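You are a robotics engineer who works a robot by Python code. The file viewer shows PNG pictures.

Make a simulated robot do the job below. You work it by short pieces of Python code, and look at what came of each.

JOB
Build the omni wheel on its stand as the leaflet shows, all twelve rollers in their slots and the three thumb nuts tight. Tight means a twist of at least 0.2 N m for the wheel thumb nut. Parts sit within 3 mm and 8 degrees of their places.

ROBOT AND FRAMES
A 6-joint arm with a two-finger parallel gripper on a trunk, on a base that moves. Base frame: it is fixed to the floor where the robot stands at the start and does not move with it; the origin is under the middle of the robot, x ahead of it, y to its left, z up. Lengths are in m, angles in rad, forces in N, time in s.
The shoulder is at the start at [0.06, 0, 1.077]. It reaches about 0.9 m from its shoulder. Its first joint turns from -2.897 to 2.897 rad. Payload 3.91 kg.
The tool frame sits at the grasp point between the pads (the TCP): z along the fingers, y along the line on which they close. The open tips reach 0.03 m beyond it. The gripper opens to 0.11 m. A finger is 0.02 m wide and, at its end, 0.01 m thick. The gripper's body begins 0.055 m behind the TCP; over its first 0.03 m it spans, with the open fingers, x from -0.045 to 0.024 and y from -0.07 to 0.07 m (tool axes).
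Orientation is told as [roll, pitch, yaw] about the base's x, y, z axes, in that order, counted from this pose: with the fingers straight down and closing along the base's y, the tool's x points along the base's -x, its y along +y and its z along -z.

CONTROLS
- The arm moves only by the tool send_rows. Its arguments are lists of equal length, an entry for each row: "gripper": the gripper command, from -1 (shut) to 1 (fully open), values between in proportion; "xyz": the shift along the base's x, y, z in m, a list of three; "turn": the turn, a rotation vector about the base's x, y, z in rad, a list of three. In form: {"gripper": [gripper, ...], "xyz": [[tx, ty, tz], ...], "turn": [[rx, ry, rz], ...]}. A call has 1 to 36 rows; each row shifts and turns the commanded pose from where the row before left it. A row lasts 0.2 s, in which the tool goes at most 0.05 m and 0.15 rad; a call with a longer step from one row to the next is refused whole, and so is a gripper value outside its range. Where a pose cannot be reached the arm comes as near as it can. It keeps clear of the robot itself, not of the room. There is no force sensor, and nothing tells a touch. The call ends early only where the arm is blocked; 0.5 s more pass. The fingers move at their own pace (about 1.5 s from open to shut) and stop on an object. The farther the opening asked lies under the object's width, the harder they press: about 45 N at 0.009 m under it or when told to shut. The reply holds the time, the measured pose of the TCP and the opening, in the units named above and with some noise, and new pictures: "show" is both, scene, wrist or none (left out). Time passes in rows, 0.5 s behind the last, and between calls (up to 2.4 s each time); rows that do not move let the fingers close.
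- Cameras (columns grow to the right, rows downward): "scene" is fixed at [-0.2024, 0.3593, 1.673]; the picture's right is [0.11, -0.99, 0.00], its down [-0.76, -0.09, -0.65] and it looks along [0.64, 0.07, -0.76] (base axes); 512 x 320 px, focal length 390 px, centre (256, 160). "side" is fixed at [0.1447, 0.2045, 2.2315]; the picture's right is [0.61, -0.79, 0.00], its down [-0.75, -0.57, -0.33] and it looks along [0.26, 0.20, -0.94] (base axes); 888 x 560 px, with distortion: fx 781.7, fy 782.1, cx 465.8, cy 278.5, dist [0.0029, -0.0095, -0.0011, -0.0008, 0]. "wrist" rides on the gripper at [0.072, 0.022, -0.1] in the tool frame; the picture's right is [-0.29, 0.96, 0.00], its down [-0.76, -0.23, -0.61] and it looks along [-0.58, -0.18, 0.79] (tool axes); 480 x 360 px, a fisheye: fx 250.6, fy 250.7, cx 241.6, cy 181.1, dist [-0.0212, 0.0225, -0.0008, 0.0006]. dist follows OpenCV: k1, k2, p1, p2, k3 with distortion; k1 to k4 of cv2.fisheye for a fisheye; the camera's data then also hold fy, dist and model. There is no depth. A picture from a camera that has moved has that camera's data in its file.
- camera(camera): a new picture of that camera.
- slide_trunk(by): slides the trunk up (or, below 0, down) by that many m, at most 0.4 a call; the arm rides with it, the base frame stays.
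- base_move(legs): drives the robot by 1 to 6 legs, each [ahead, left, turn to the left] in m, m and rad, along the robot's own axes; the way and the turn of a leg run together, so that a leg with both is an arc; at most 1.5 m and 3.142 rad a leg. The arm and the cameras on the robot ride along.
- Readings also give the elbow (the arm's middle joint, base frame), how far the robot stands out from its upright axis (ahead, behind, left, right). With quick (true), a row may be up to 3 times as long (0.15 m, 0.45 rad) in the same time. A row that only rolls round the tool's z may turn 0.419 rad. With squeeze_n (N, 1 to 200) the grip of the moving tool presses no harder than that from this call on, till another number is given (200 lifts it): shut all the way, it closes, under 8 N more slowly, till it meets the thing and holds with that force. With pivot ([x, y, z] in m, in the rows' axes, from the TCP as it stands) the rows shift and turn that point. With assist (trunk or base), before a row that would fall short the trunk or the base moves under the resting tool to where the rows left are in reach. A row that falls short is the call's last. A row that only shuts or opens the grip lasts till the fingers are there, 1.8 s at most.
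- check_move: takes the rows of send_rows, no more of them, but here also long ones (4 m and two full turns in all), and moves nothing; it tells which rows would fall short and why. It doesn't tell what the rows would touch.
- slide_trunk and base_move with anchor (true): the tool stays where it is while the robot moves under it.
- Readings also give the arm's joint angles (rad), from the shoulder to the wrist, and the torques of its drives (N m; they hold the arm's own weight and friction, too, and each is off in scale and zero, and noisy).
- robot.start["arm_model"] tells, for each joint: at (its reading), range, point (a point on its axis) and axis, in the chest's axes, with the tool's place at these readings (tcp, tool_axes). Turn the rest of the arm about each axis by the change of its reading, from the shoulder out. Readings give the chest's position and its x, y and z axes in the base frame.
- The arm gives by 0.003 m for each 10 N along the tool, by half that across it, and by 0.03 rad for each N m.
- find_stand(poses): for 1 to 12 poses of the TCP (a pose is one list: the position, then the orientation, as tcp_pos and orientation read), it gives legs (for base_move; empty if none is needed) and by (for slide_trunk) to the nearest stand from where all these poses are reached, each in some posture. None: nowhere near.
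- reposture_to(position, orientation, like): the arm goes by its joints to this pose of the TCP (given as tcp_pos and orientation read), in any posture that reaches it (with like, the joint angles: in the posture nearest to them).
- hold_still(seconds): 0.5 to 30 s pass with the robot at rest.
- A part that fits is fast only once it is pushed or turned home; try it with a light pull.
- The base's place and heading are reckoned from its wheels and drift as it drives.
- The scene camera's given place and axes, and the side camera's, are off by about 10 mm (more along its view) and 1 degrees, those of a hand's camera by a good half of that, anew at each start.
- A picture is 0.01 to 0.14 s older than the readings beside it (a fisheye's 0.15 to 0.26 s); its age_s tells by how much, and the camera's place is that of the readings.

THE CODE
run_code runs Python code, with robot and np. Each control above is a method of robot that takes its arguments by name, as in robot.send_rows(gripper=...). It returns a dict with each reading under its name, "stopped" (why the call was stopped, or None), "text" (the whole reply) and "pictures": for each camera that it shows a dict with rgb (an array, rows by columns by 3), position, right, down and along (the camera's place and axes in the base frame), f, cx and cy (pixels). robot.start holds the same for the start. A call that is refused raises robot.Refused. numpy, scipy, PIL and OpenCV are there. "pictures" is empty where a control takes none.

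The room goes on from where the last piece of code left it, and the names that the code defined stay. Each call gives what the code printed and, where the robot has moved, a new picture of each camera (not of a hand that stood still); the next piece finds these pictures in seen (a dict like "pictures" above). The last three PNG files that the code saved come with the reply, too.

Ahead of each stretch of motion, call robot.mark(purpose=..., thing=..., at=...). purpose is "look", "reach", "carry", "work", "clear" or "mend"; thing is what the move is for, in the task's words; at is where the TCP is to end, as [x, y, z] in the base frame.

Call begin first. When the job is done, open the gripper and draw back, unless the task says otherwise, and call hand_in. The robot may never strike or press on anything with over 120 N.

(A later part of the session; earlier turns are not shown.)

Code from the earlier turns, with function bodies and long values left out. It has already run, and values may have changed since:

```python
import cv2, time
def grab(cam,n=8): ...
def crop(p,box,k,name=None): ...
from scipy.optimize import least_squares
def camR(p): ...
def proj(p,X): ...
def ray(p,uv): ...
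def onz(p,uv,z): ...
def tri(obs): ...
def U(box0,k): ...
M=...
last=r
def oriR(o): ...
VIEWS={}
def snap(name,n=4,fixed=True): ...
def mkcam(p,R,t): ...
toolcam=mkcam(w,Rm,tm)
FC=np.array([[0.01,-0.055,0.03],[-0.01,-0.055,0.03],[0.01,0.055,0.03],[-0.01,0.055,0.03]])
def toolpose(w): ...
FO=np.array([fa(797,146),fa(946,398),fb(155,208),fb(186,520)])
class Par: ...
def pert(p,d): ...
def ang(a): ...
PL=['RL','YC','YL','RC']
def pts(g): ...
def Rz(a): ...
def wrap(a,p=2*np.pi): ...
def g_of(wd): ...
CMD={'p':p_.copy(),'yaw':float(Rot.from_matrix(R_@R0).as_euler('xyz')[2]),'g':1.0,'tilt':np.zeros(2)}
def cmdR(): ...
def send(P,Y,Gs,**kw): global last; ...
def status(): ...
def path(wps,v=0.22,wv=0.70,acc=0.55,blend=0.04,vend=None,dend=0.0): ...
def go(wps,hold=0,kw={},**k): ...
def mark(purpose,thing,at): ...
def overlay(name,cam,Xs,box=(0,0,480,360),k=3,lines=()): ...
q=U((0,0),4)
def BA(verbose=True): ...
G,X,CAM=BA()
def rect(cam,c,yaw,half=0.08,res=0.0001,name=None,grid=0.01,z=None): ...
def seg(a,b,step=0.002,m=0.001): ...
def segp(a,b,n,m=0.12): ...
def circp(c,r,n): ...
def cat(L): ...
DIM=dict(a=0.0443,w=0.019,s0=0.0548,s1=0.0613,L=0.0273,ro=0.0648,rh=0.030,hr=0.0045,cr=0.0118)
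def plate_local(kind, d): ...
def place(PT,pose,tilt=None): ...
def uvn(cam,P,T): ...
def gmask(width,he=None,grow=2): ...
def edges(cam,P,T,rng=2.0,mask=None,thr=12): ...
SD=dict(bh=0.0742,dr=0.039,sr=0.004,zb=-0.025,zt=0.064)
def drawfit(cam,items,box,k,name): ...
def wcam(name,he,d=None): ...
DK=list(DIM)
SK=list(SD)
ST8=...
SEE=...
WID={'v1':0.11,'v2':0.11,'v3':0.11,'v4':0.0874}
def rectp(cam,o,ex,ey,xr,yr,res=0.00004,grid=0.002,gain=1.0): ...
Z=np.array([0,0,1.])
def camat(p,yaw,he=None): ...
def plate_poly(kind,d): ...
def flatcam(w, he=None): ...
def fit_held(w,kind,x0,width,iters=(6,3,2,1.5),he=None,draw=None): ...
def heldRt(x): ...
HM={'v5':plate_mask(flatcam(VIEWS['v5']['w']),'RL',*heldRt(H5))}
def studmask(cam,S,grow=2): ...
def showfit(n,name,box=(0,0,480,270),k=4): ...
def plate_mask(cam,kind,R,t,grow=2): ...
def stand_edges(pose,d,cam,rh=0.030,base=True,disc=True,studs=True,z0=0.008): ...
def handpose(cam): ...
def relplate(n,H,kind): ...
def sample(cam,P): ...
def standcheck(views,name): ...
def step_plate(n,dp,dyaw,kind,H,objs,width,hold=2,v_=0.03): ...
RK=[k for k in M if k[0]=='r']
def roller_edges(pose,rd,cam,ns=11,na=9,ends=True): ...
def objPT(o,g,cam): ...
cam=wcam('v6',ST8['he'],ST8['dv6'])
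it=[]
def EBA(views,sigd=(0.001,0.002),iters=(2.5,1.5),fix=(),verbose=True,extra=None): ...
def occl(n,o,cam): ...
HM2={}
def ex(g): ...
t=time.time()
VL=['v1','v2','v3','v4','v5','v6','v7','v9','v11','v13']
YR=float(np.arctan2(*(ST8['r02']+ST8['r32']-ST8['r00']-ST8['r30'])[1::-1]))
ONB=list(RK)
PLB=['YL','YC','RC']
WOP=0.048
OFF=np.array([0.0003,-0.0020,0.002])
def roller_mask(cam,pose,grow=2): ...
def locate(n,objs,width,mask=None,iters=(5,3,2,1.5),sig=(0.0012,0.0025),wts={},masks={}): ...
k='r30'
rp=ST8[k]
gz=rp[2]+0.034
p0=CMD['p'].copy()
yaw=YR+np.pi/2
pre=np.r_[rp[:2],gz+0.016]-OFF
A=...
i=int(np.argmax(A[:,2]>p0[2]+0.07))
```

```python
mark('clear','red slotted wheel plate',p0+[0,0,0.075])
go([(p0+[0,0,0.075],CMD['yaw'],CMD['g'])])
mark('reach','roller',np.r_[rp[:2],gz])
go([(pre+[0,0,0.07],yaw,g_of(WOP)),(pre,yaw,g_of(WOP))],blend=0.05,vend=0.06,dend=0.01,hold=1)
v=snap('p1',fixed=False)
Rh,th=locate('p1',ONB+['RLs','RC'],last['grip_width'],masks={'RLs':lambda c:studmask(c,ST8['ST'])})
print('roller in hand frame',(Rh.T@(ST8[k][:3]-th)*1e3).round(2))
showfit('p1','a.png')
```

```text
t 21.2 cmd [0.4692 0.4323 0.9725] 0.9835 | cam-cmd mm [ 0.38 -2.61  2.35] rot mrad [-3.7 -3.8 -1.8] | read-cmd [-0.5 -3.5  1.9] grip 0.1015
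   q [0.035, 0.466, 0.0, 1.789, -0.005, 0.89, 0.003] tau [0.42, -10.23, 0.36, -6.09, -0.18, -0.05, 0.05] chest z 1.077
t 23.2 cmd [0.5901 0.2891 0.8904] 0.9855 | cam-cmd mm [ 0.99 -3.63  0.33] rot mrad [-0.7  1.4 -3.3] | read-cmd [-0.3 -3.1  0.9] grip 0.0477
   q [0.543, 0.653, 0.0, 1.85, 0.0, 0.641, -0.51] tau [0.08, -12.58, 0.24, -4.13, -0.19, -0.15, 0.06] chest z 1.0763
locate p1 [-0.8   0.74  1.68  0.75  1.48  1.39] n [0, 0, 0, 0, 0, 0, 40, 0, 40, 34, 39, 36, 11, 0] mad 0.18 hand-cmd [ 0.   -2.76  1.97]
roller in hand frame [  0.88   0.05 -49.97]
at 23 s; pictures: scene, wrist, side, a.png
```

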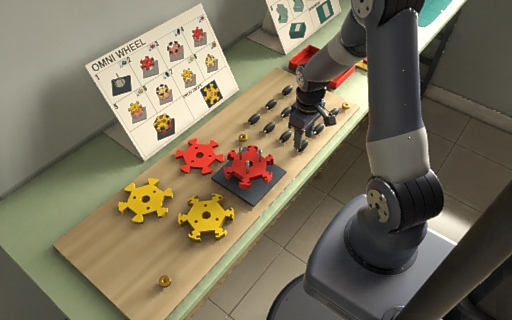

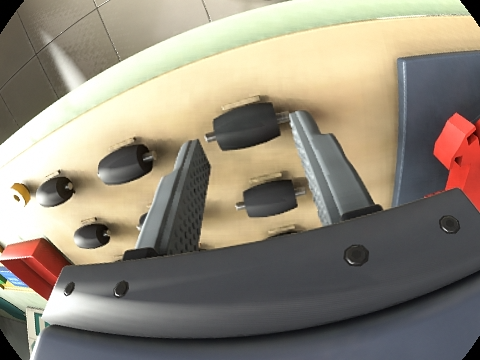

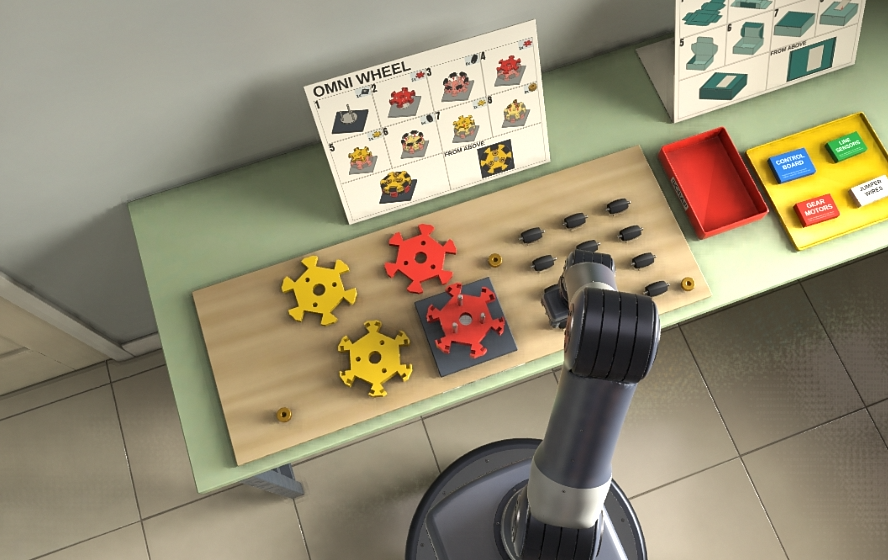

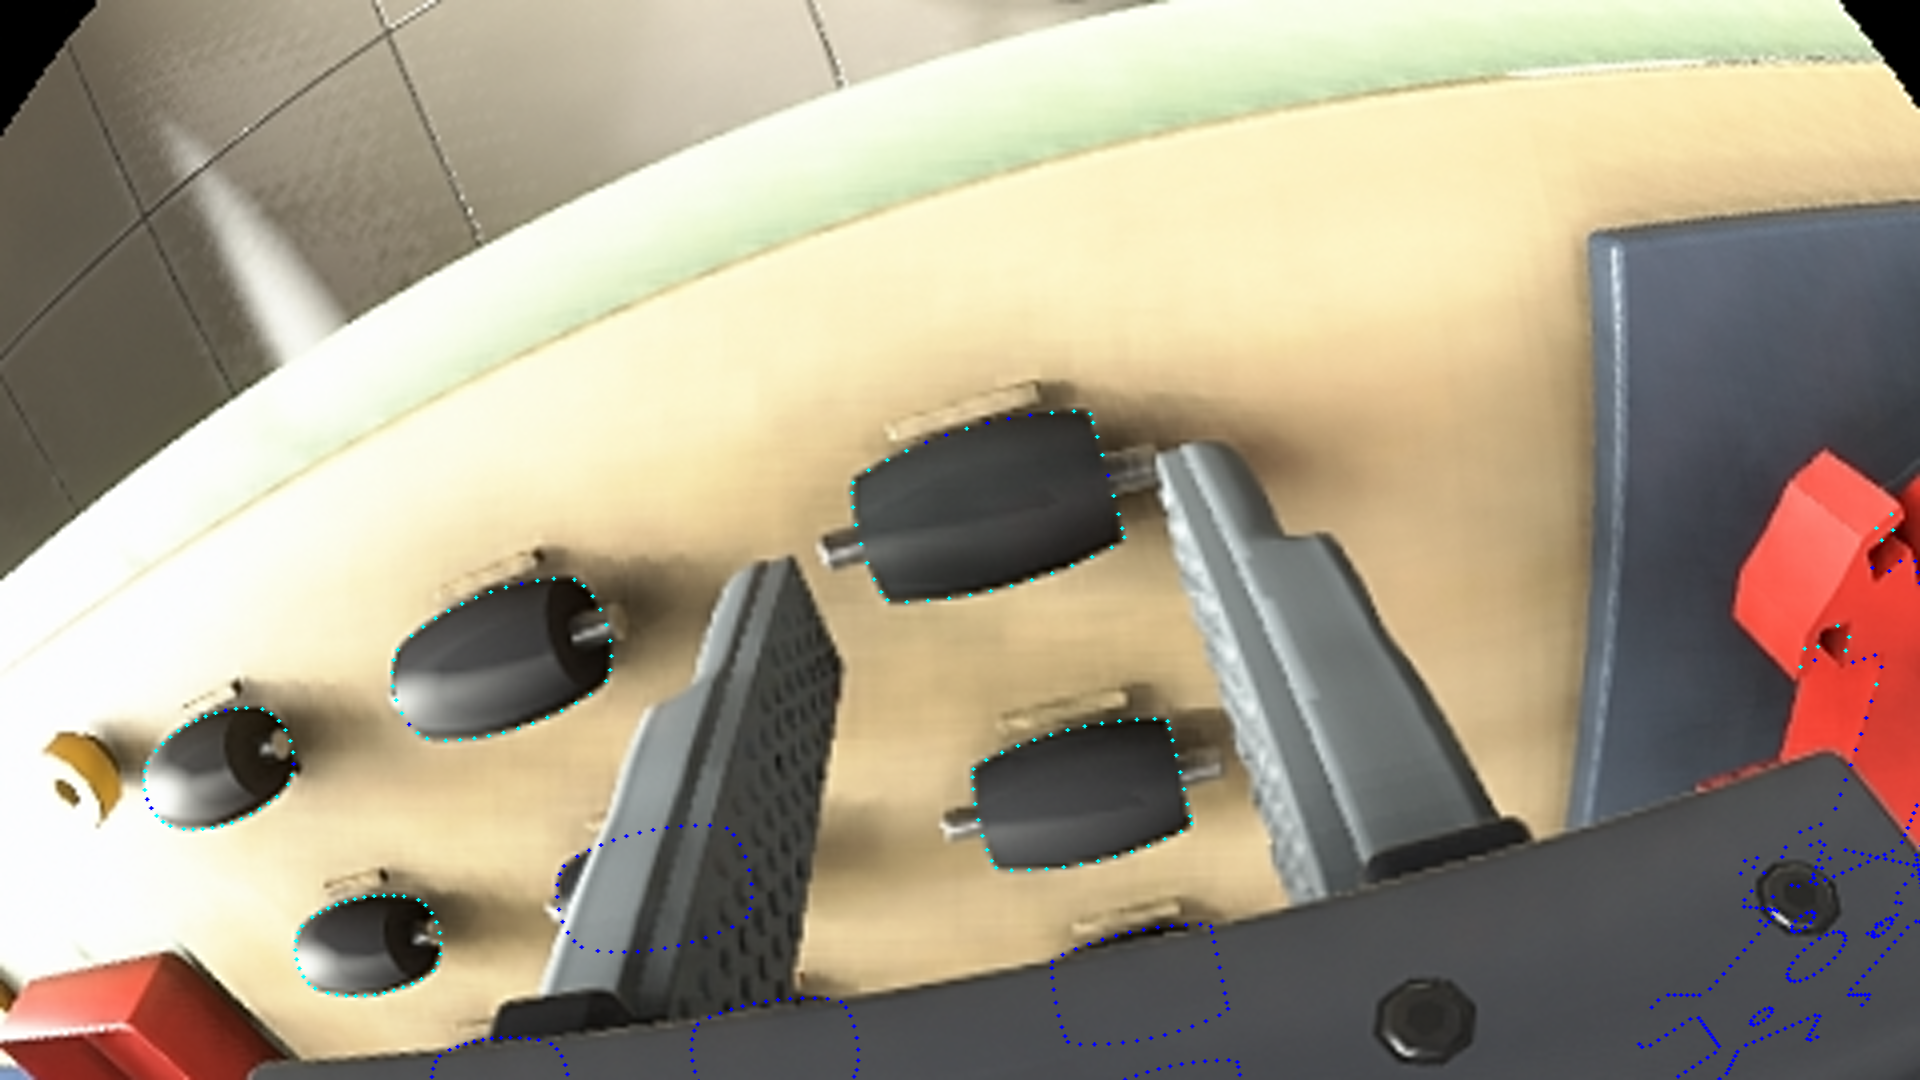

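```python
def fit_roller(w,x0,width,iters=(5,3,2,1.5),draw=None):
    c=flatcam(w); x=np.array(x0,float); mk=gmask(width,ST8['he'],1); x0=x.copy()
    for rng in iters:
        P,T=roller_edges(x,ST8['rd'],c,ns=25,na=15); e,n,ok=edges(c,P,T,rng,mk)
        def res(x): return np.r_[((proj(c,roller_edges(x,ST8['rd'],c,ns=25,na=15)[0])-e)*n).sum(1)[ok]/0.3,(x-x0)/[0.005,0.001,0.002,0.01,0.01]]
        sol=least_squares(res,x,loss='cauchy',x_scale=0.001); x=sol.x
    if draw: drawfit(c,[(proj(c,roller_edges(x,ST8['rd'],c,ns=25,na=15)[0]),ok)],(170,80,330,200),10,draw)
    print('held roller',(x*1e3).round(2),'n',ok.sum(),'mad',(1.48*np.median(np.abs(sol.fun))*0.3).round(2))
    return x
def grip_roller(k,Rh,th,name):
    d=np.r_[ST8[k][:2],ST8[k][2]+0.034]-th; p=CMD['p']+d
    A=path([(p,CMD['yaw'],CMD['g'])],v=0.06); A=np.vstack([A,np.r_[p,CMD['yaw'],g_of(0.025)]])
    send(A[:,:3],A[:,3],A[:,4]); status(); ONB.remove(k)
    v=snap(name,fixed=False); return fit_roller(v['w'],[0,0,-0.034,-np.pi/2,0],last['grip_width'],draw='a.png')
HR=grip_roller(k,Rh,th,'g1')
```

```text
t 24.5 cmd [0.5904 0.2899 0.8744] 0.9855 | cam-cmd mm [ 0.75 -2.18  3.32] rot mrad [-1.1  2.4 -2.4] | read-cmd [-0.7 -3.4  2.8] grip 0.0347
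   q [0.539, 0.691, 0.0, 1.848, 0.0, 0.606, -0.508] tau [0.03, -12.22, 0.12, -3.86, -0.19, -0.05, 0.11] chest z 1.0763
held roller [   -0.69     0.51   -34.11 -1560.28    -3.09] n 45 mad 0.12
at 25 s; pictures: scene, wrist, side, a.png
```

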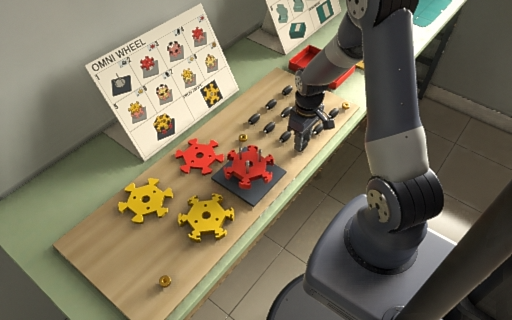

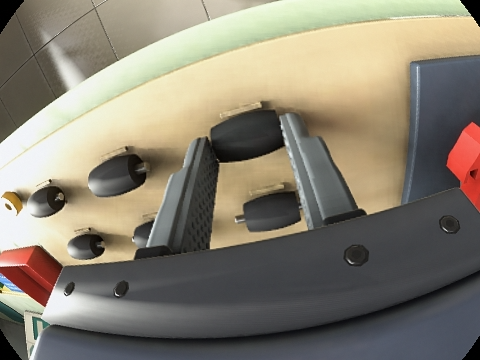

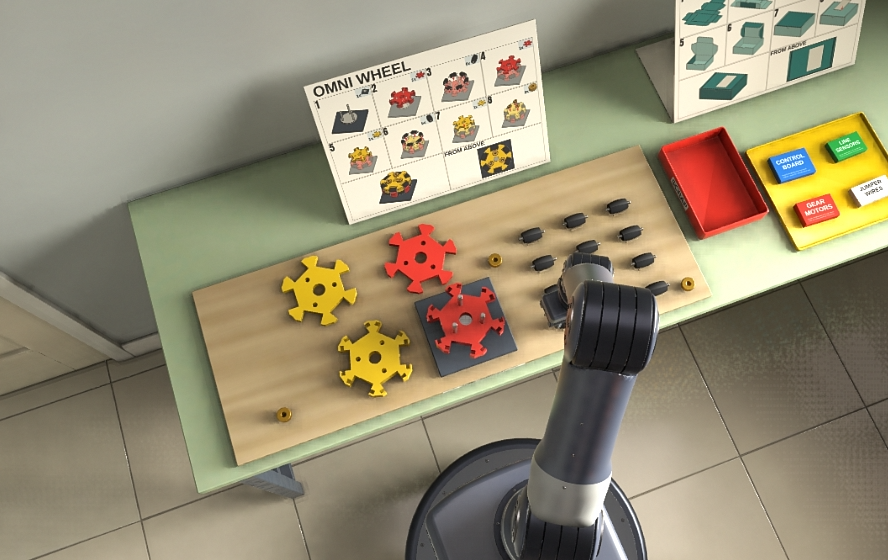

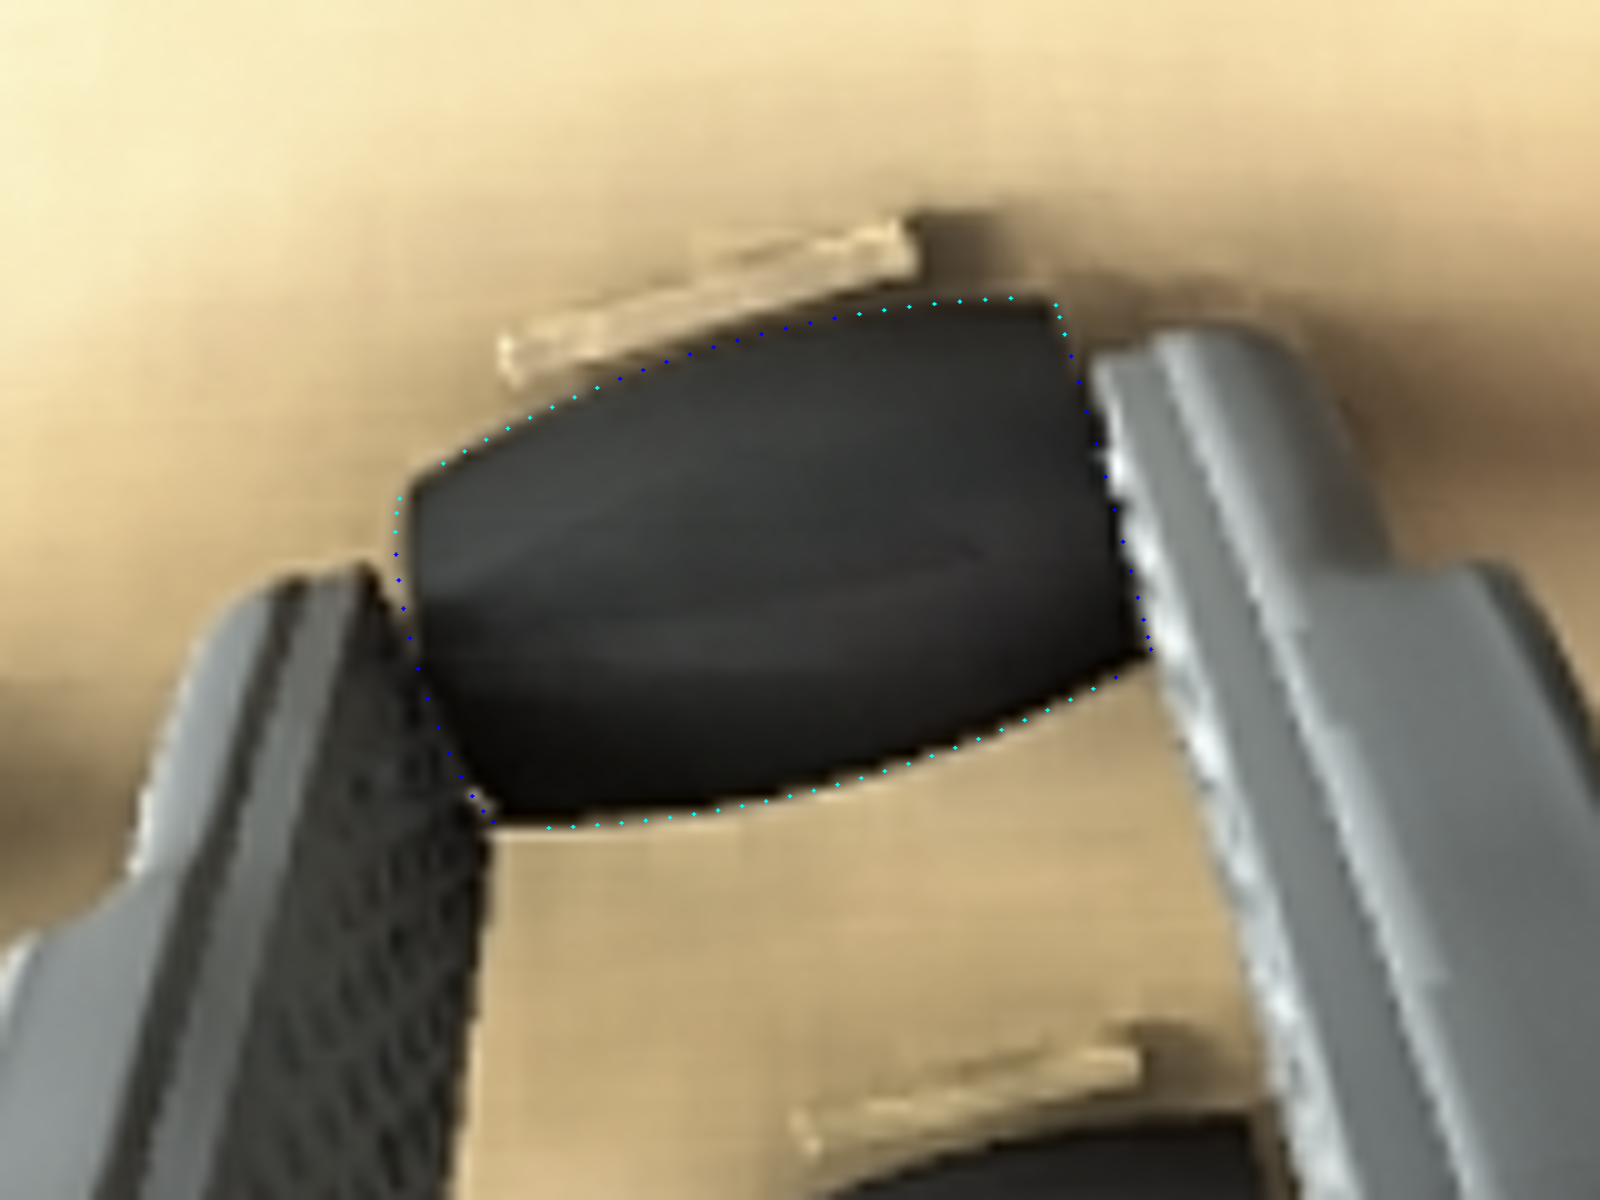

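```python
VL=VL+['p1']; EBA(VL,iters=(2,1.5),extra=ex,verbose=False); print(ST8['rd'],ST8['he'],ST8['RLs'])
def fit_roller(w,x0,width,iters=(5,3,2,1.5),draw=None):
    c=flatcam(w); x=np.array(x0,float); mk=gmask(width,ST8['he'],1); x0=np.array([x[0],0,x[2],-np.pi/2,0])
    for rng in iters:
        P,T=roller_edges(x,ST8['rd'],c,ns=25,na=15); e,n,ok=edges(c,P,T,rng,mk,thr=8)
        def res(x): 
            rr=((proj(c,roller_edges(x,ST8['rd'],c,ns=25,na=15)[0])-e)*n).sum(1)[ok]/0.3/max(1,rng/2)
            return np.r_[np.sign(rr)*np.sqrt(np.log1p(rr**2)),(x-x0)/[0.005,0.0002,0.0005,0.005,0.005]]
        sol=least_squares(res,x,x_scale=0.001); x=sol.x
    if draw: drawfit(c,[(proj(c,roller_edges(x,ST8['rd'],c,ns=25,na=15)[0]),ok)],(170,80,330,200),10,draw)
    print('held roller',(x*1e3).round(2),'n',ok.sum(),'mad',(1.48*np.median(np.abs(sol.fun))*0.3).round(2))
    return x
v=VIEWS['g1']; HR=fit_roller(v['w'],HR,0.0347)
Rh,th=locate('g1',ONB+['RLs'],0.0347,masks={'RLs':lambda c:studmask(c,ST8['ST'])}); print('map roller in hand',(Rh.T@(ST8['r30'][:3]-th)*1e3).round(2))
RAD=0.058
def pocket(pl,deg):
    s=ST8[pl]; phi=s[3]+np.radians(deg); return s[:3]+RAD*ang(phi),phi
def carry_roller(pl,deg,psi,HR,off):
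    c,phi=pocket(pl,deg); yaw=ST8[pl][3]+np.radians(psi)
    hov=c+[0,0,0.0145]-Rz(yaw)@HR[:3]-off
    mark('carry','roller',hov+off-[0,0,0.0185])
    p0=CMD['p'].copy(); a=p0[:2]; b=hov[:2]; ts=np.linspace(0,1,50)[:,None]; dmin=np.linalg.norm(a+(b-a)*ts-ST8['ST'][:2],axis=1).min()
    zc=max(hov[2]+0.028,0.99 if dmin<0.053 else 0); print('dmin',dmin,'zc',zc)
    f=0.35 if dmin<0.053 else 0.5
    w1=np.r_[a,p0[2]+0.04]; w2=np.r_[a+(b-a)*f,zc]; w3=np.r_[b,zc]
    return [(w1,CMD['yaw'],CMD['g']),(w2,CMD['yaw']+(yaw-CMD['yaw'])*0.6,CMD['g']),(w3,yaw,CMD['g']),(hov,yaw,CMD['g'])]
OFFS=np.array([0.0004,-0.0018,0.0033])
wps=carry_roller('RLs',-30,-30,HR,OFFS); print(path(wps,blend=0.025,vend=0.05,dend=0.008))
go(wps,blend=0.025,vend=0.05,dend=0.008,hold=2)
SEATED={'RLs':[],'YLs':[]}
def look_pocket(n,pl,deg,HR,draw='a.png'):
    v=snap(n,fixed=False); wd=last['grip_width']; HR=fit_roller(v['w'],HR,wd,iters=(3,2,1.5))
    mk=roller_mask(flatcam(v['w']),HR); cam=wcam(n,ST8['he'])
    mk=mk|studmask(cam,ST8['ST'],4)
    for dg in SEATED[pl]:
        c,phi=pocket(pl,dg); mk=mk|roller_mask(cam,np.r_[c-[0,0,0.004],phi+np.pi/2],4)
    pm=plate_mask(cam,pl[:2],Rz(ST8[pl][3]),ST8[pl][:3],5)
    others=ONB+PLB
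    Rh,th=locate(n,[pl]+others,wd,mk,wts={o:0.8 for o in others},masks={o:(lambda c:pm) for o in others})
    c,phi=pocket(pl,deg); e=th+Rh@HR[:3]-c; ax=Rh@ang(HR[3]); dy=wrap(np.arctan2(ax[1],ax[0])-phi-np.pi/2,np.pi)
    print('roller vs pocket: radial %.2f axial %.2f height %.2f dyaw %.1f'%(e@ang(phi)*1e3,e@ang(phi+np.pi/2)*1e3,e[2]*1e3,dy*1e3))
    if draw:
        cam=wcam(n,ST8['he'],ST8['d'+n]); P,T=objPT(pl,ST8,cam); c0=flatcam(v['w'])
        drawfit(cam,[(proj(cam,P),edges(cam,P,T,1.5,mk|gmask(wd))[2]),(proj(c0,roller_edges(HR,ST8['rd'],c0)[0]),[True]*99)],(100,0,420,250),5,draw)
    return HR,e,dy,th-VIEWS[n]['cmd'][0]
HR,e,dy,off=look_pocket('h1','RLs',-30,HR)
```

```text
[0.0123 0.01   0.018 ] [-0.0022  0.0008  0.0183  0.0086  0.0063 -0.0051] [0.4712 0.4328 0.8839 0.9834]
held roller [   -0.6      0.4    -34.27 -1565.96     1.81] n 45 mad 0.17
locate g1 [ 0.06 -0.72 -0.59  0.44 -0.1  -0.08] n [0, 0, 0, 0, 0, 0, 29, 10, 24, 38, 36, 2] mad 0.19 hand-cmd [ 0.82 -2.87  2.75]
map roller in hand [ -0.36   0.42 -34.98]
dmin 0.059371658574314944 zc 0.9573559101029114
[[ 0.5904  0.2899  0.8888  0.9855 -0.5455]
 [ 0.5858  0.3017  0.9197  0.9418 -0.5455]
 [ 0.5717  0.3376  0.9385  0.8087 -0.5455]
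 [ 0.5571  0.3747  0.9544  0.6782 -0.5455]
 [ 0.5415  0.4145  0.9574  0.5728 -0.5455]
 [ 0.5267  0.4521  0.9567  0.4799 -0.5455]
 [ 0.5235  0.4602  0.9384  0.4598 -0.5455]
 [ 0.5235  0.4602  0.9294  0.4598 -0.5455]]
t 26.7 cmd [0.5235 0.4602 0.9294] 0.4598 | cam-cmd mm [-0.87 -1.63  1.88] rot mrad [ 0.2 -0.4  4.8] | read-cmd [-1.5 -2.8  1.2] grip 0.0347
   q [0.105, 0.665, 0.0, 1.634, 0.0, 0.843, 0.449] tau [0.67, -14.8, 0.33, -6.05, -0.17, -0.03, 0.05] chest z 1.0763
held roller [   -0.58     0.11   -34.37 -1569.89     0.41] n 56 mad 0.17
locate h1 [-0.62 -0.44 -0.78  0.49 -1.48 -0.9 ] n [97, 0, 0, 0, 14, 17, 0, 38, 38, 16, 37, 40, 0, 0, 187] mad 0.19 hand-cmd [-1.34 -2.08  1.19]
roller vs pocket: radial -1.60 axial 0.22 height 12.30 dyaw 4.8
at 27 s; pictures: scene, wrist, side, a.png
```

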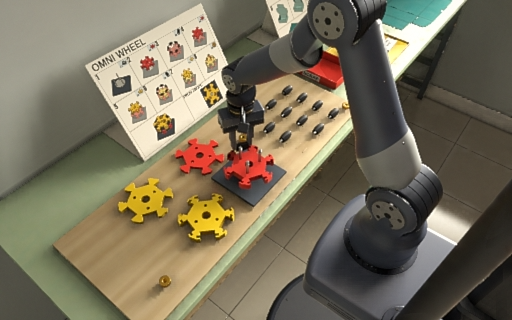

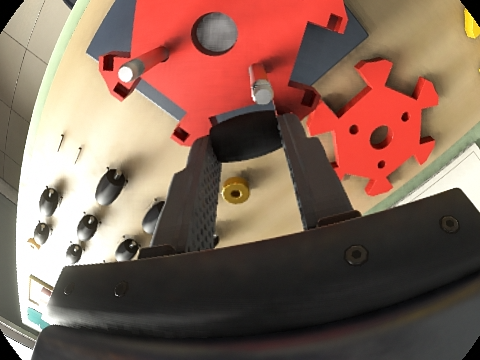

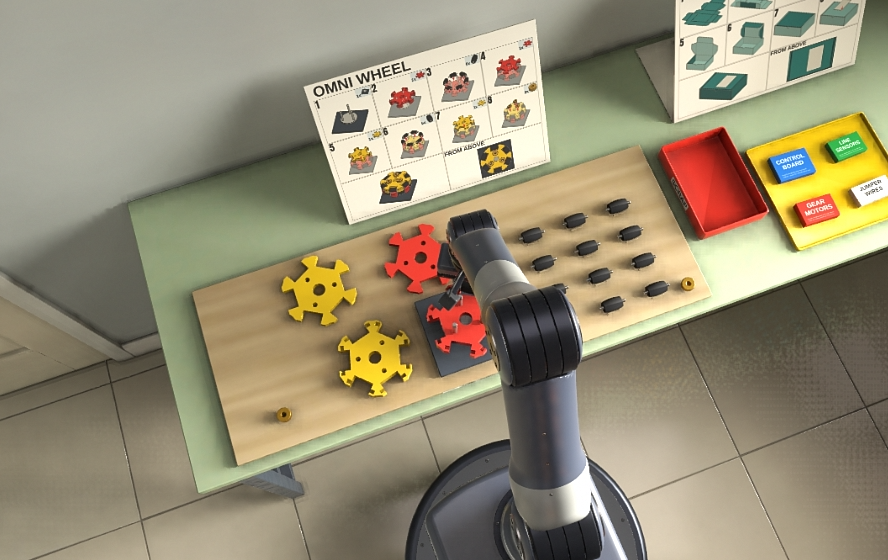

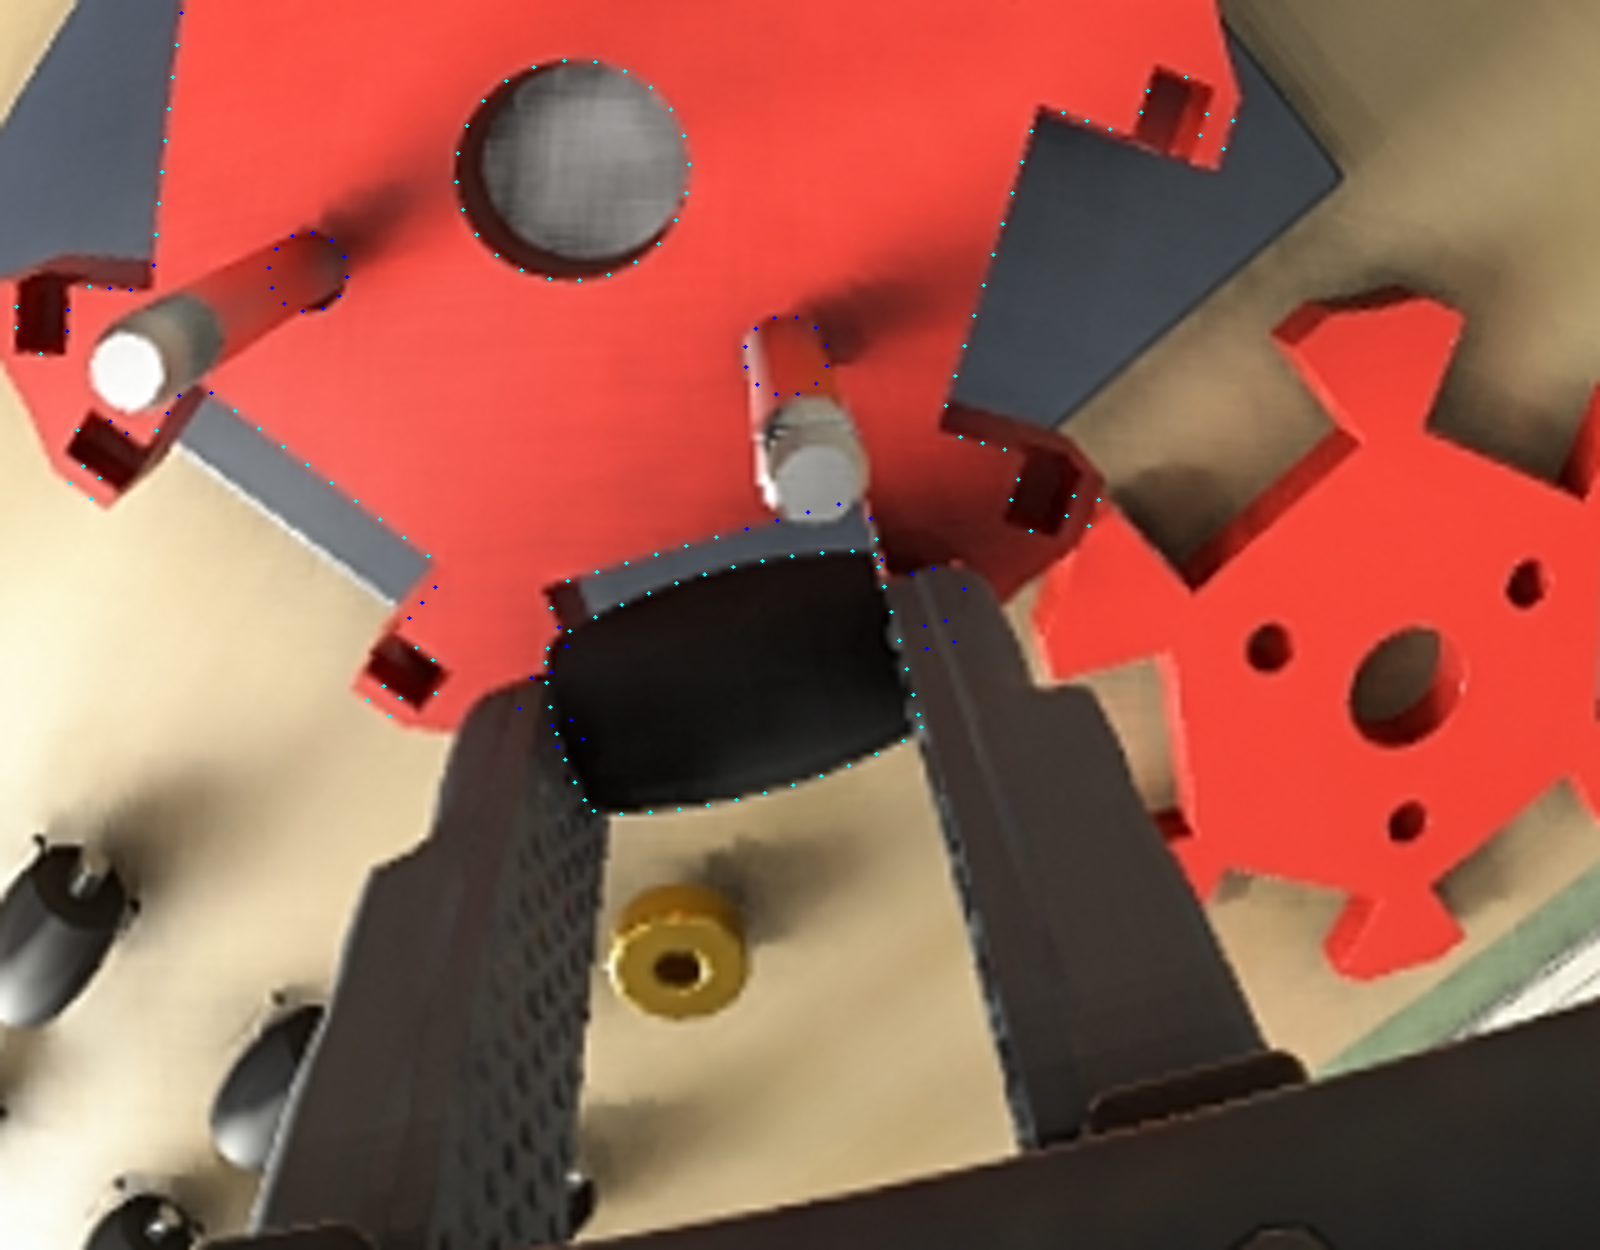

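```python
def seat_roller(e,dy,press=0.0003,gain=1.0):
    p=CMD['p']-gain*np.r_[e[:2],0]; y=CMD['yaw']-dy*0.8; g=CMD['g']; h=e[2]
    hs=[min(h-0.001,0.0115),0.007,0.001,-0.004-press]
    P=[p+[0,0,t-h] for t in hs]; P.append(P[-1])
    send(P,[y]*len(P),[g]*len(P)); status()
seat_roller(e,dy)
HR,e,dy,off=look_pocket('s1','RLs',-30,HR)
```

```text
t 27.9 cmd [0.5251 0.4607 0.9128] 0.456 | cam-cmd mm [-1.03 -0.78  2.72] rot mrad [0.5 1.7 2.2] | read-cmd [-1.  -2.5  3.5] grip 0.0347
   q [0.106, 0.702, 0.0, 1.63, 0.002, 0.813, 0.452] tau [1.91, -12.1, 0.3, -5.33, -0.54, -0.78, 0.12] chest z 1.0769
held roller [   -0.7     -0.11   -34.17 -1570.65    -1.18] n 47 mad 0.19
locate s1 [-0.52 -0.74  1.12 -1.24 -1.37 -1.66] n [92, 0, 0, 0, 12, 10, 0, 37, 36, 4, 36, 40, 0, 0, 185] mad 0.22 hand-cmd [-1.41 -1.73  3.91]
roller vs pocket: radial -0.11 axial 0.12 height -1.38 dyaw -3.1
at 28 s; pictures: scene, wrist, side, a.png
```

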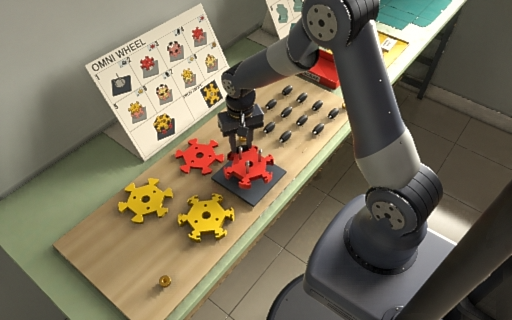

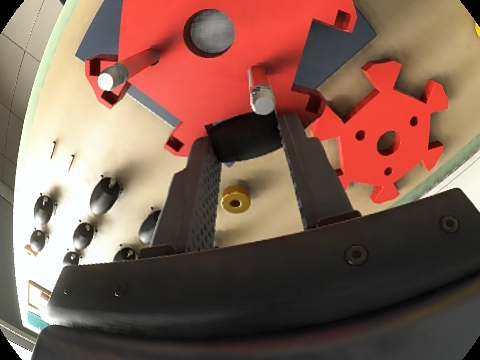

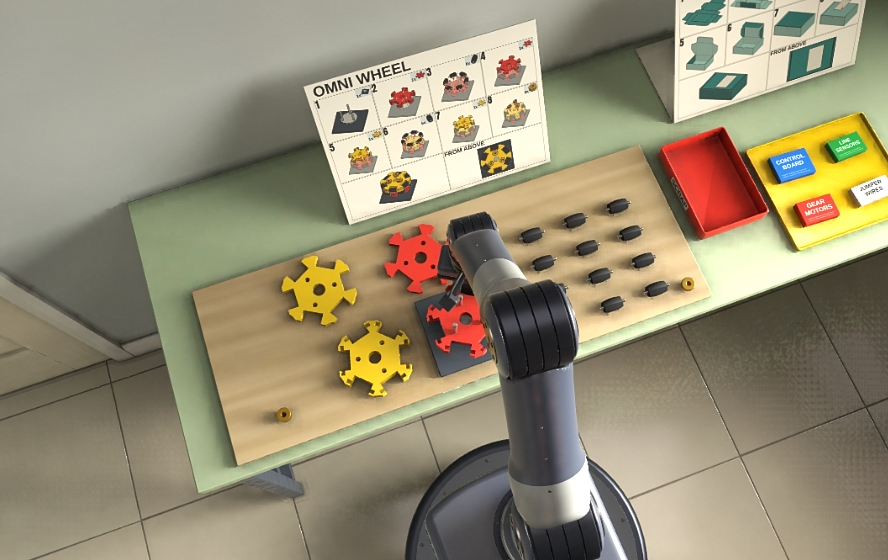

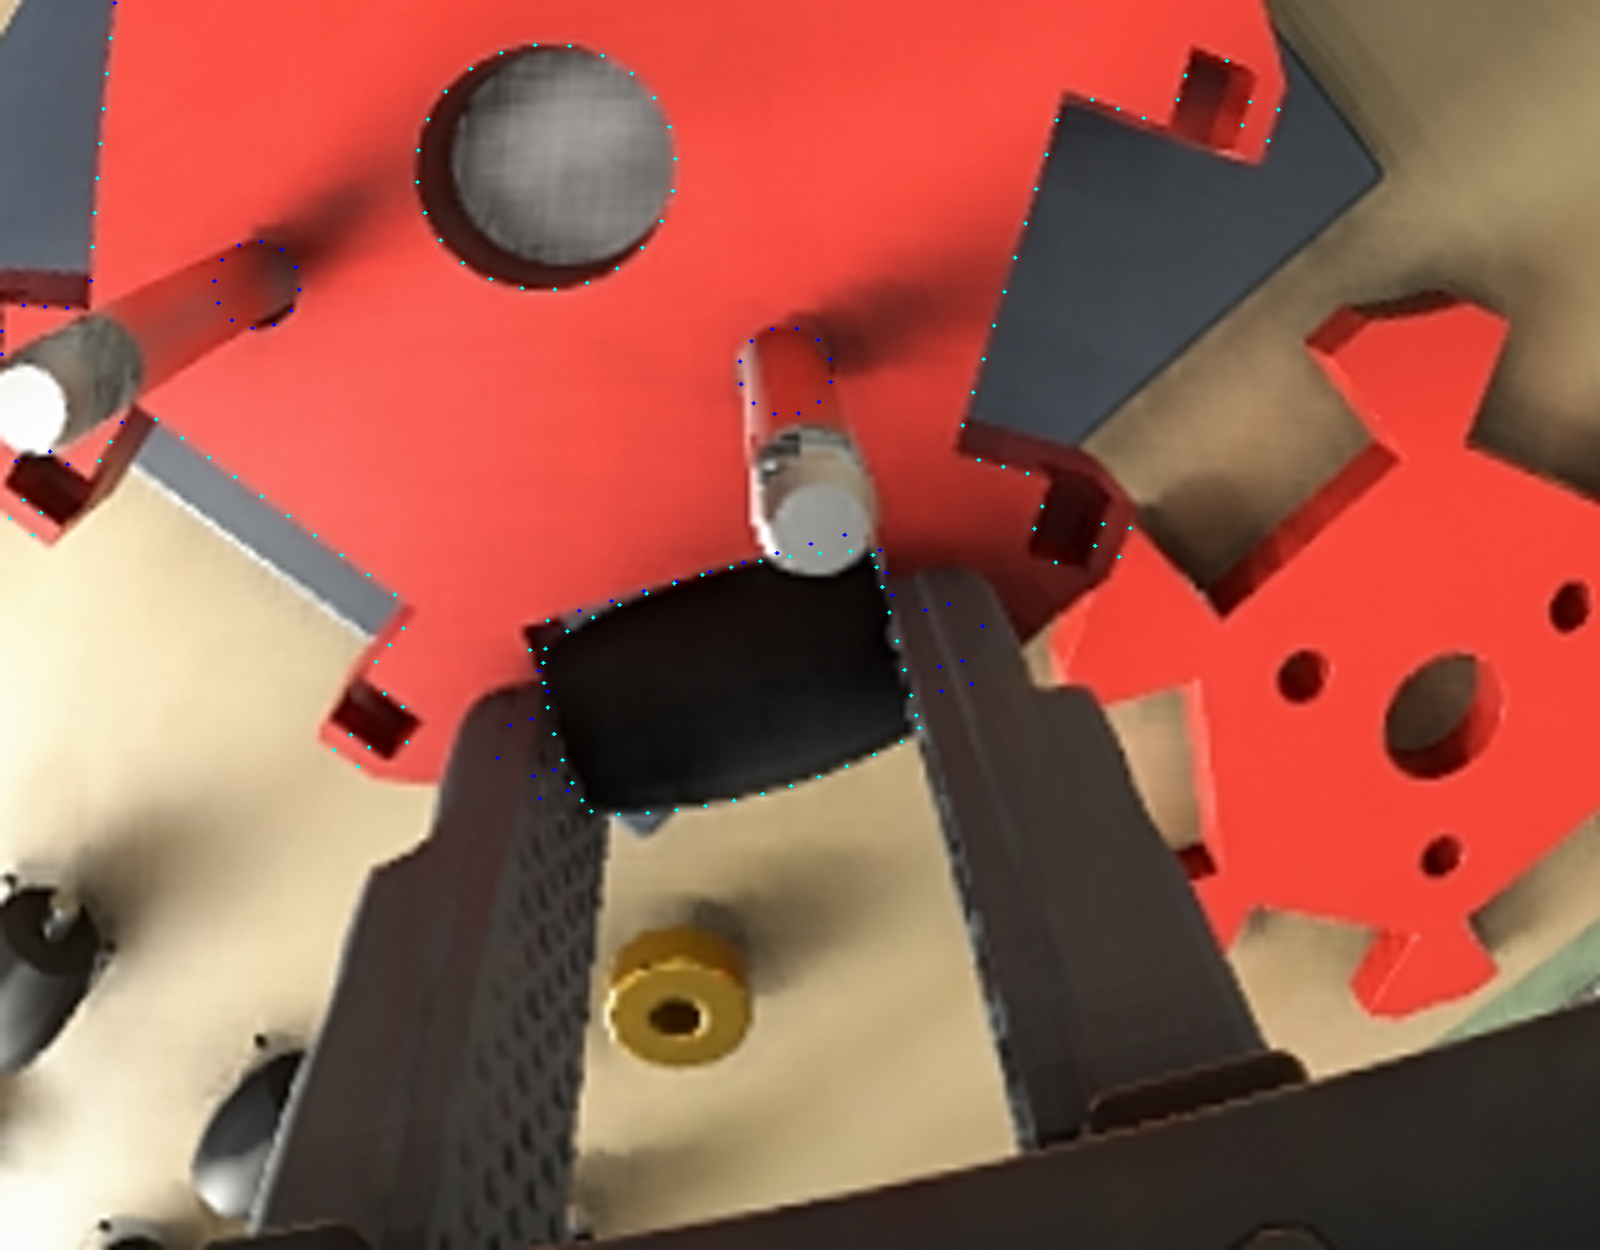

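```python
tc=pert(toolcam,ST8['he'])
for uv,y in[(q(793,557),-0.0477/2),(q(842,665),-0.0477/2),(q(1156,452),0.0477/2)]:
    d=ray(tc,uv)[0]; print(tc['position']+d*(y-tc['position'][1])/d[1], tc['position']+d*(0.03-tc['position'][2])/d[2])
def release_roller(up=0.045,wd=0.046):
    p0=CMD['p'].copy(); mark('clear','roller',p0+[0,0,up])
    A=path([(p0+[0,0,up],CMD['yaw'],g_of(wd))]); A[:,4]=g_of(wd)
    A=np.vstack([np.r_[p0,CMD['yaw'],g_of(wd)],A]); send(A[:,:3],A[:,3],A[:,4]); status()
release_roller(0.035)
def check_seat(n,pl,degs,draw='a.png',box=(100,0,420,250),k=5):
    v=snap(n,fixed=False); wd=last['grip_width']; cam=wcam(n,ST8['he']); sm=studmask(cam,ST8['ST'],4); mk=sm.copy()
    for dg in SEATED[pl]:
        c,phi=pocket(pl,dg); mk=mk|roller_mask(cam,np.r_[c-[0,0,0.004],phi+np.pi/2],4)
    pm=plate_mask(cam,pl[:2],Rz(ST8[pl][3]),ST8[pl][:3],5); others=ONB+PLB
    Rh,th=locate(n,[pl]+others,wd,mk,wts={o:0.8 for o in others},masks={o:(lambda c:pm) for o in others},iters=(7,5,3,2,1.5))
    cam=wcam(n,ST8['he'],ST8['d'+n]); P,T=objPT(pl,ST8,cam); it=[(proj(cam,P),edges(cam,P,T,1.5,mk|gmask(wd))[2])]
    for dg in degs:
        c,phi=pocket(pl,dg); P,T=roller_edges(np.r_[c-[0,0,0.004],phi+np.pi/2],ST8['rd'],cam); it.append((proj(cam,P),[True]*99))
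        P=np.vstack([c-[0,0,0.004]+s*ang(phi+np.pi/2) for s in(-0.026,-0.023,-0.02,0.02,0.023,0.026)]); it.append((proj(cam,P),[True]*9))
    if draw: drawfit(cam,it,box,k,draw)
    return Rh,th
SEATED['RLs'].append(-30)
check_seat('c1','RLs',[-30],box=(170,50,340,190),k=10);
```

```text
[ 0.0098 -0.0238  0.0286] [ 0.0092 -0.0243  0.03  ]
[-0.0081 -0.0238  0.0285] [-0.009  -0.0244  0.03  ]
[0.0148 0.0238 0.0186] [0.0098 0.0247 0.03  ]
t 29.4 cmd [0.5251 0.4607 0.9478] 0.456 | cam-cmd mm [ 1.79 -1.58  1.77] rot mrad [0.2 3.7 0.1] | read-cmd [ 0.8 -1.8  1.2] grip 0.0453
   q [0.11, 0.635, 0.0, 1.607, 0.002, 0.902, 0.449] tau [-0.27, -13.72, 0.53, -6.16, -0.19, 0.04, 0.13] chest z 1.0768
locate c1 [-0.98  0.62 -2.11 -0.96 -1.8   0.89] n [96, 15, 0, 0, 0, 19, 0, 38, 37, 26, 35, 40, 0, 6, 169] mad 0.18 hand-cmd [ 0.96 -0.99 -0.24]
at 29 s; pictures: scene, wrist, side, a.png
```

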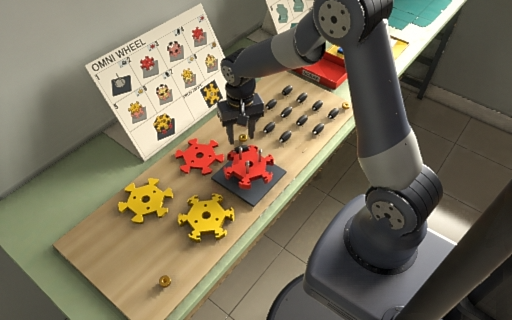

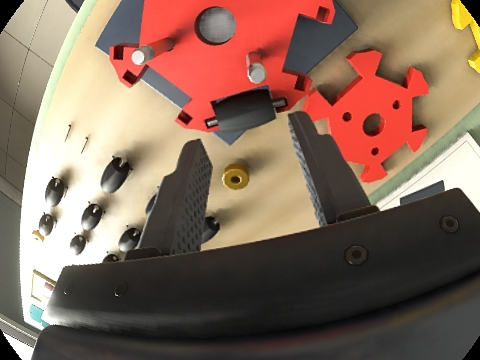

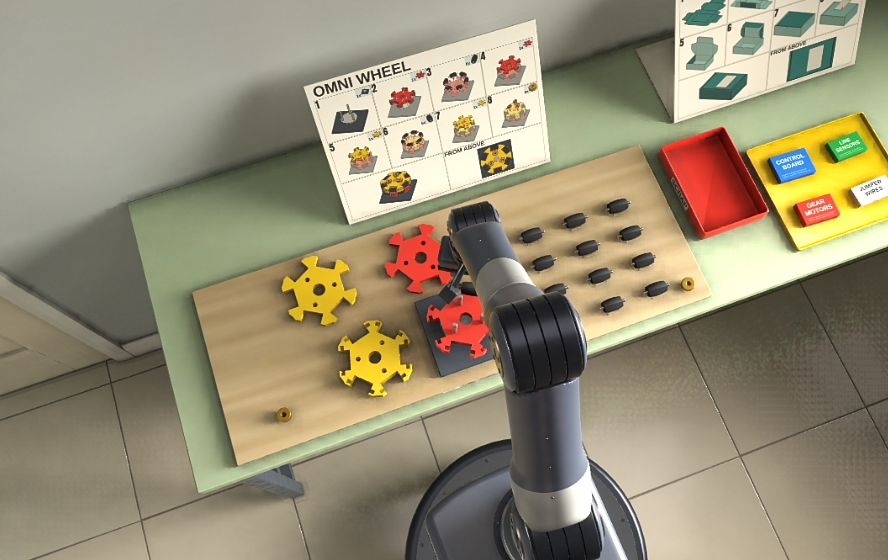

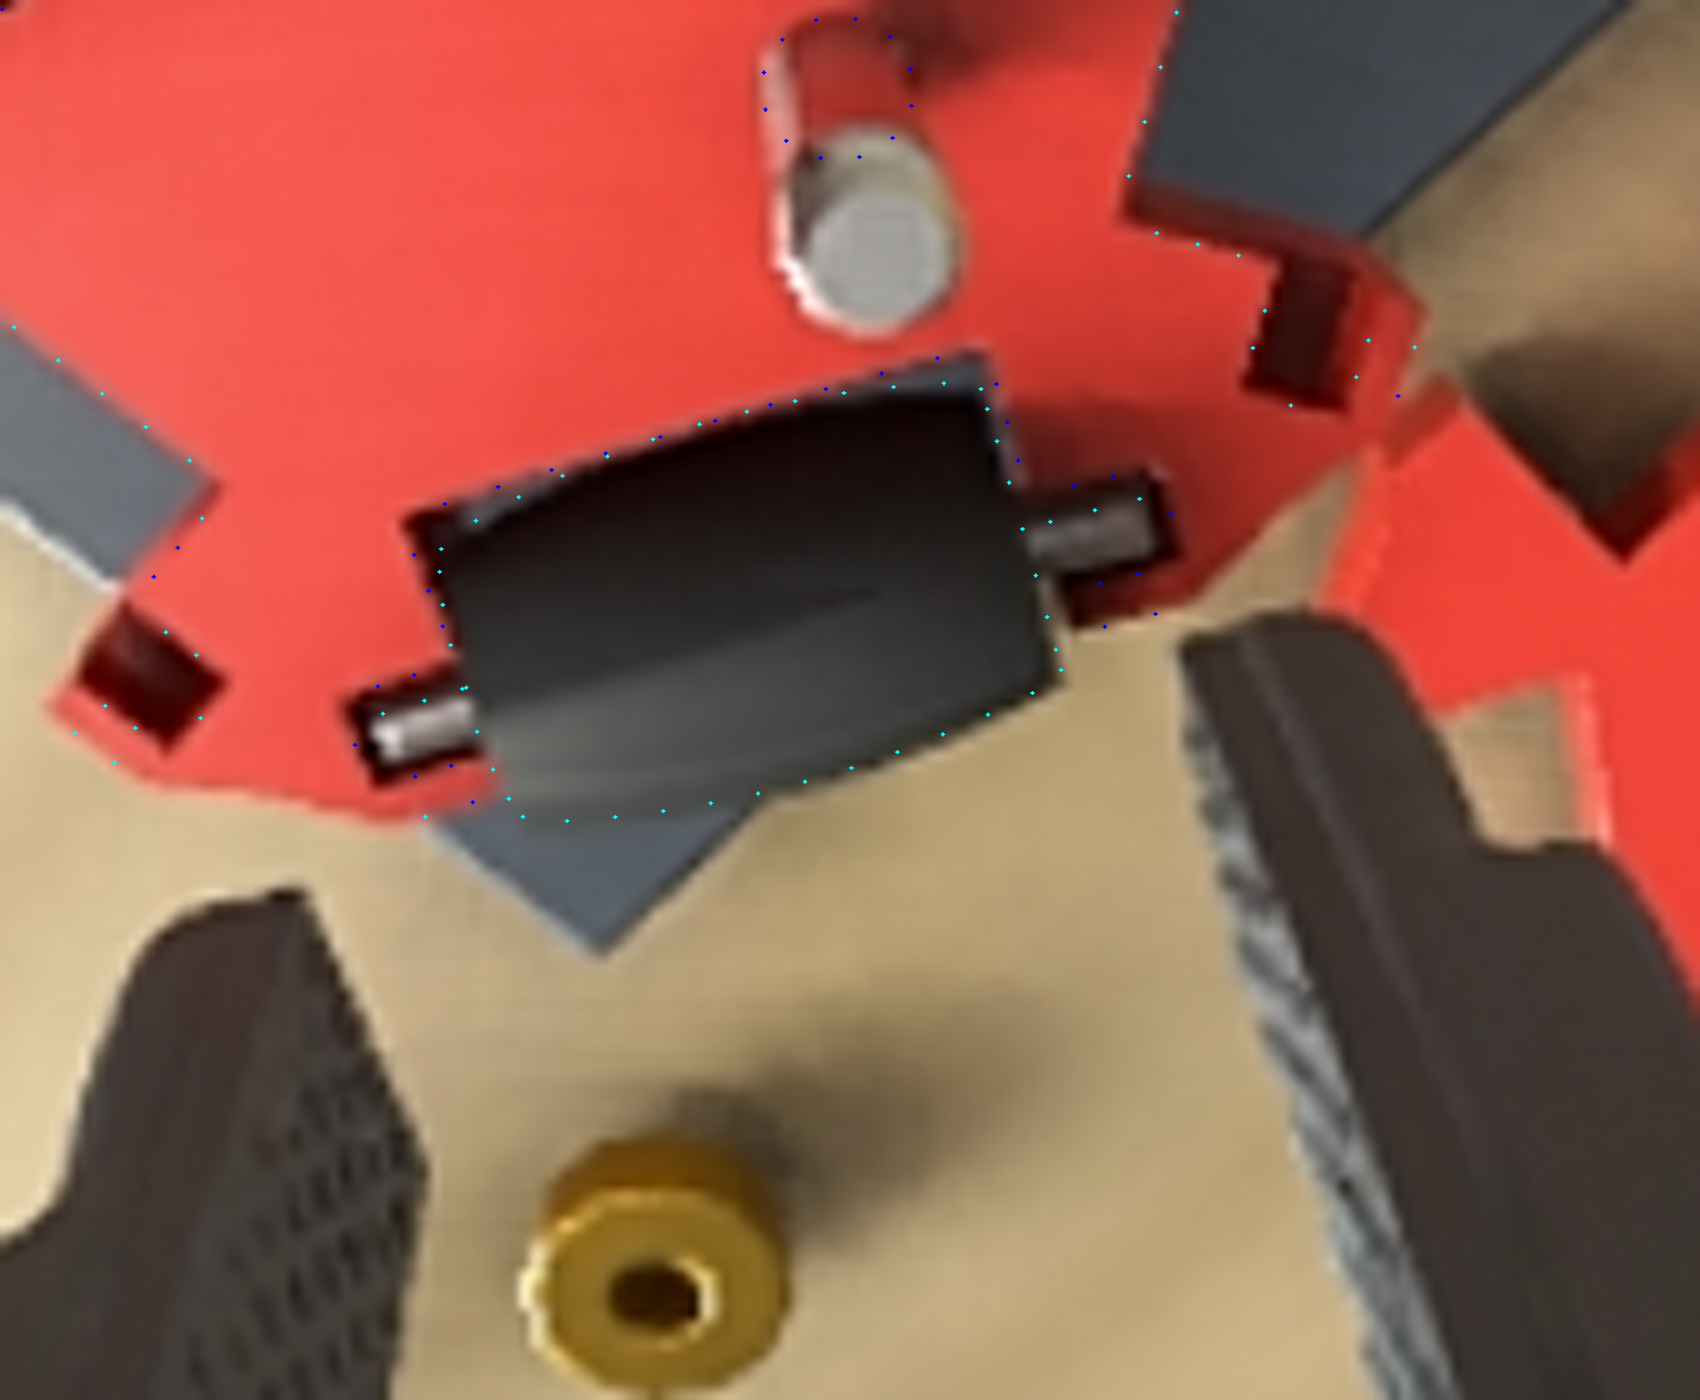

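```python
OFFP=np.array([0.0003,-0.0026,0.0018])
def reach_roller(k,n,off=None):
    off=OFFP if off is None else off
    rp=ST8[k]; gz=rp[2]+0.034; yaw=YR+np.pi/2; pre=np.r_[rp[:2],gz+0.016]-off; p0=CMD['p'].copy()
    a=p0[:2]; b=pre[:2]; ts=np.linspace(0,1,50)[:,None]; Ln=a+(b-a)*ts; dd=np.linalg.norm(Ln-ST8['ST'][:2],axis=1)
    mark('reach','roller',np.r_[rp[:2],gz]); g=g_of(WOP); wps=[]
    if dd.min()<0.05:
        assert p0[2]>0.965
        f=ts[np.where(dd<0.075)[0][-1],0]; wps.append((np.r_[a+(b-a)*f,max(p0[2],0.975)],CMD['yaw']+(yaw-CMD['yaw'])*f,g))
    zc=max(pre[2]+0.05,min(p0[2],0.955))
    wps+=[(np.r_[b,zc],yaw,g),(pre,yaw,g)]
    go(wps,blend=0.045,vend=0.06,dend=0.01,hold=1)
    v=snap(n,fixed=False)
    Rh,th=locate(n,ONB,last['grip_width'])
    print('roller in hand frame',(Rh.T@(ST8[k][:3]-th)*1e3).round(2))
    return Rh,th
def grip_roller(k,Rh,th,name):
    d=np.r_[ST8[k][:2],ST8[k][2]+0.034]-th; assert np.abs(d[:2]).max()<0.005; p=CMD['p']+d
    A=path([(p,CMD['yaw'],CMD['g'])],v=0.06); A=np.vstack([A,np.r_[p,CMD['yaw'],g_of(0.025)]])
    send(A[:,:3],A[:,3],A[:,4]); status(); ONB.remove(k); assert 0.033<last['grip_width']<0.037
    v=snap(name,fixed=False); return fit_roller(v['w'],[0,0,-0.0342,-np.pi/2,0],last['grip_width'])
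Rh,th=reach_roller('r20','p2')
crop(VIEWS['p2']['w'],(0,0,480,270),4,'a.png');
```

```text
t 31.4 cmd [0.6236 0.3394 0.8904] 0.9855 | cam-cmd mm [ 1.97 -1.73  2.72] rot mrad [-0.4 -3.5 -0.1] | read-cmd [-0.4 -2.2  3. ] grip 0.0467
   q [0.471, 0.74, 0.0, 1.662, -0.003, 0.74, -0.436] tau [-0.46, -14.54, 0.08, -4.83, -0.14, 0.01, 0.14] chest z 1.0761
locate p2 [-0.99 -1.07 -1.23 -0.54  1.19 -1.18] n [0, 0, 0, 37, 0, 40, 35, 38, 38, 40, 31] mad 0.22 hand-cmd [ 0.93 -2.9   1.41]
roller in hand frame [ -0.12   0.81 -49.6 ]
at 31 s; pictures: scene, wrist, side, a.png
```

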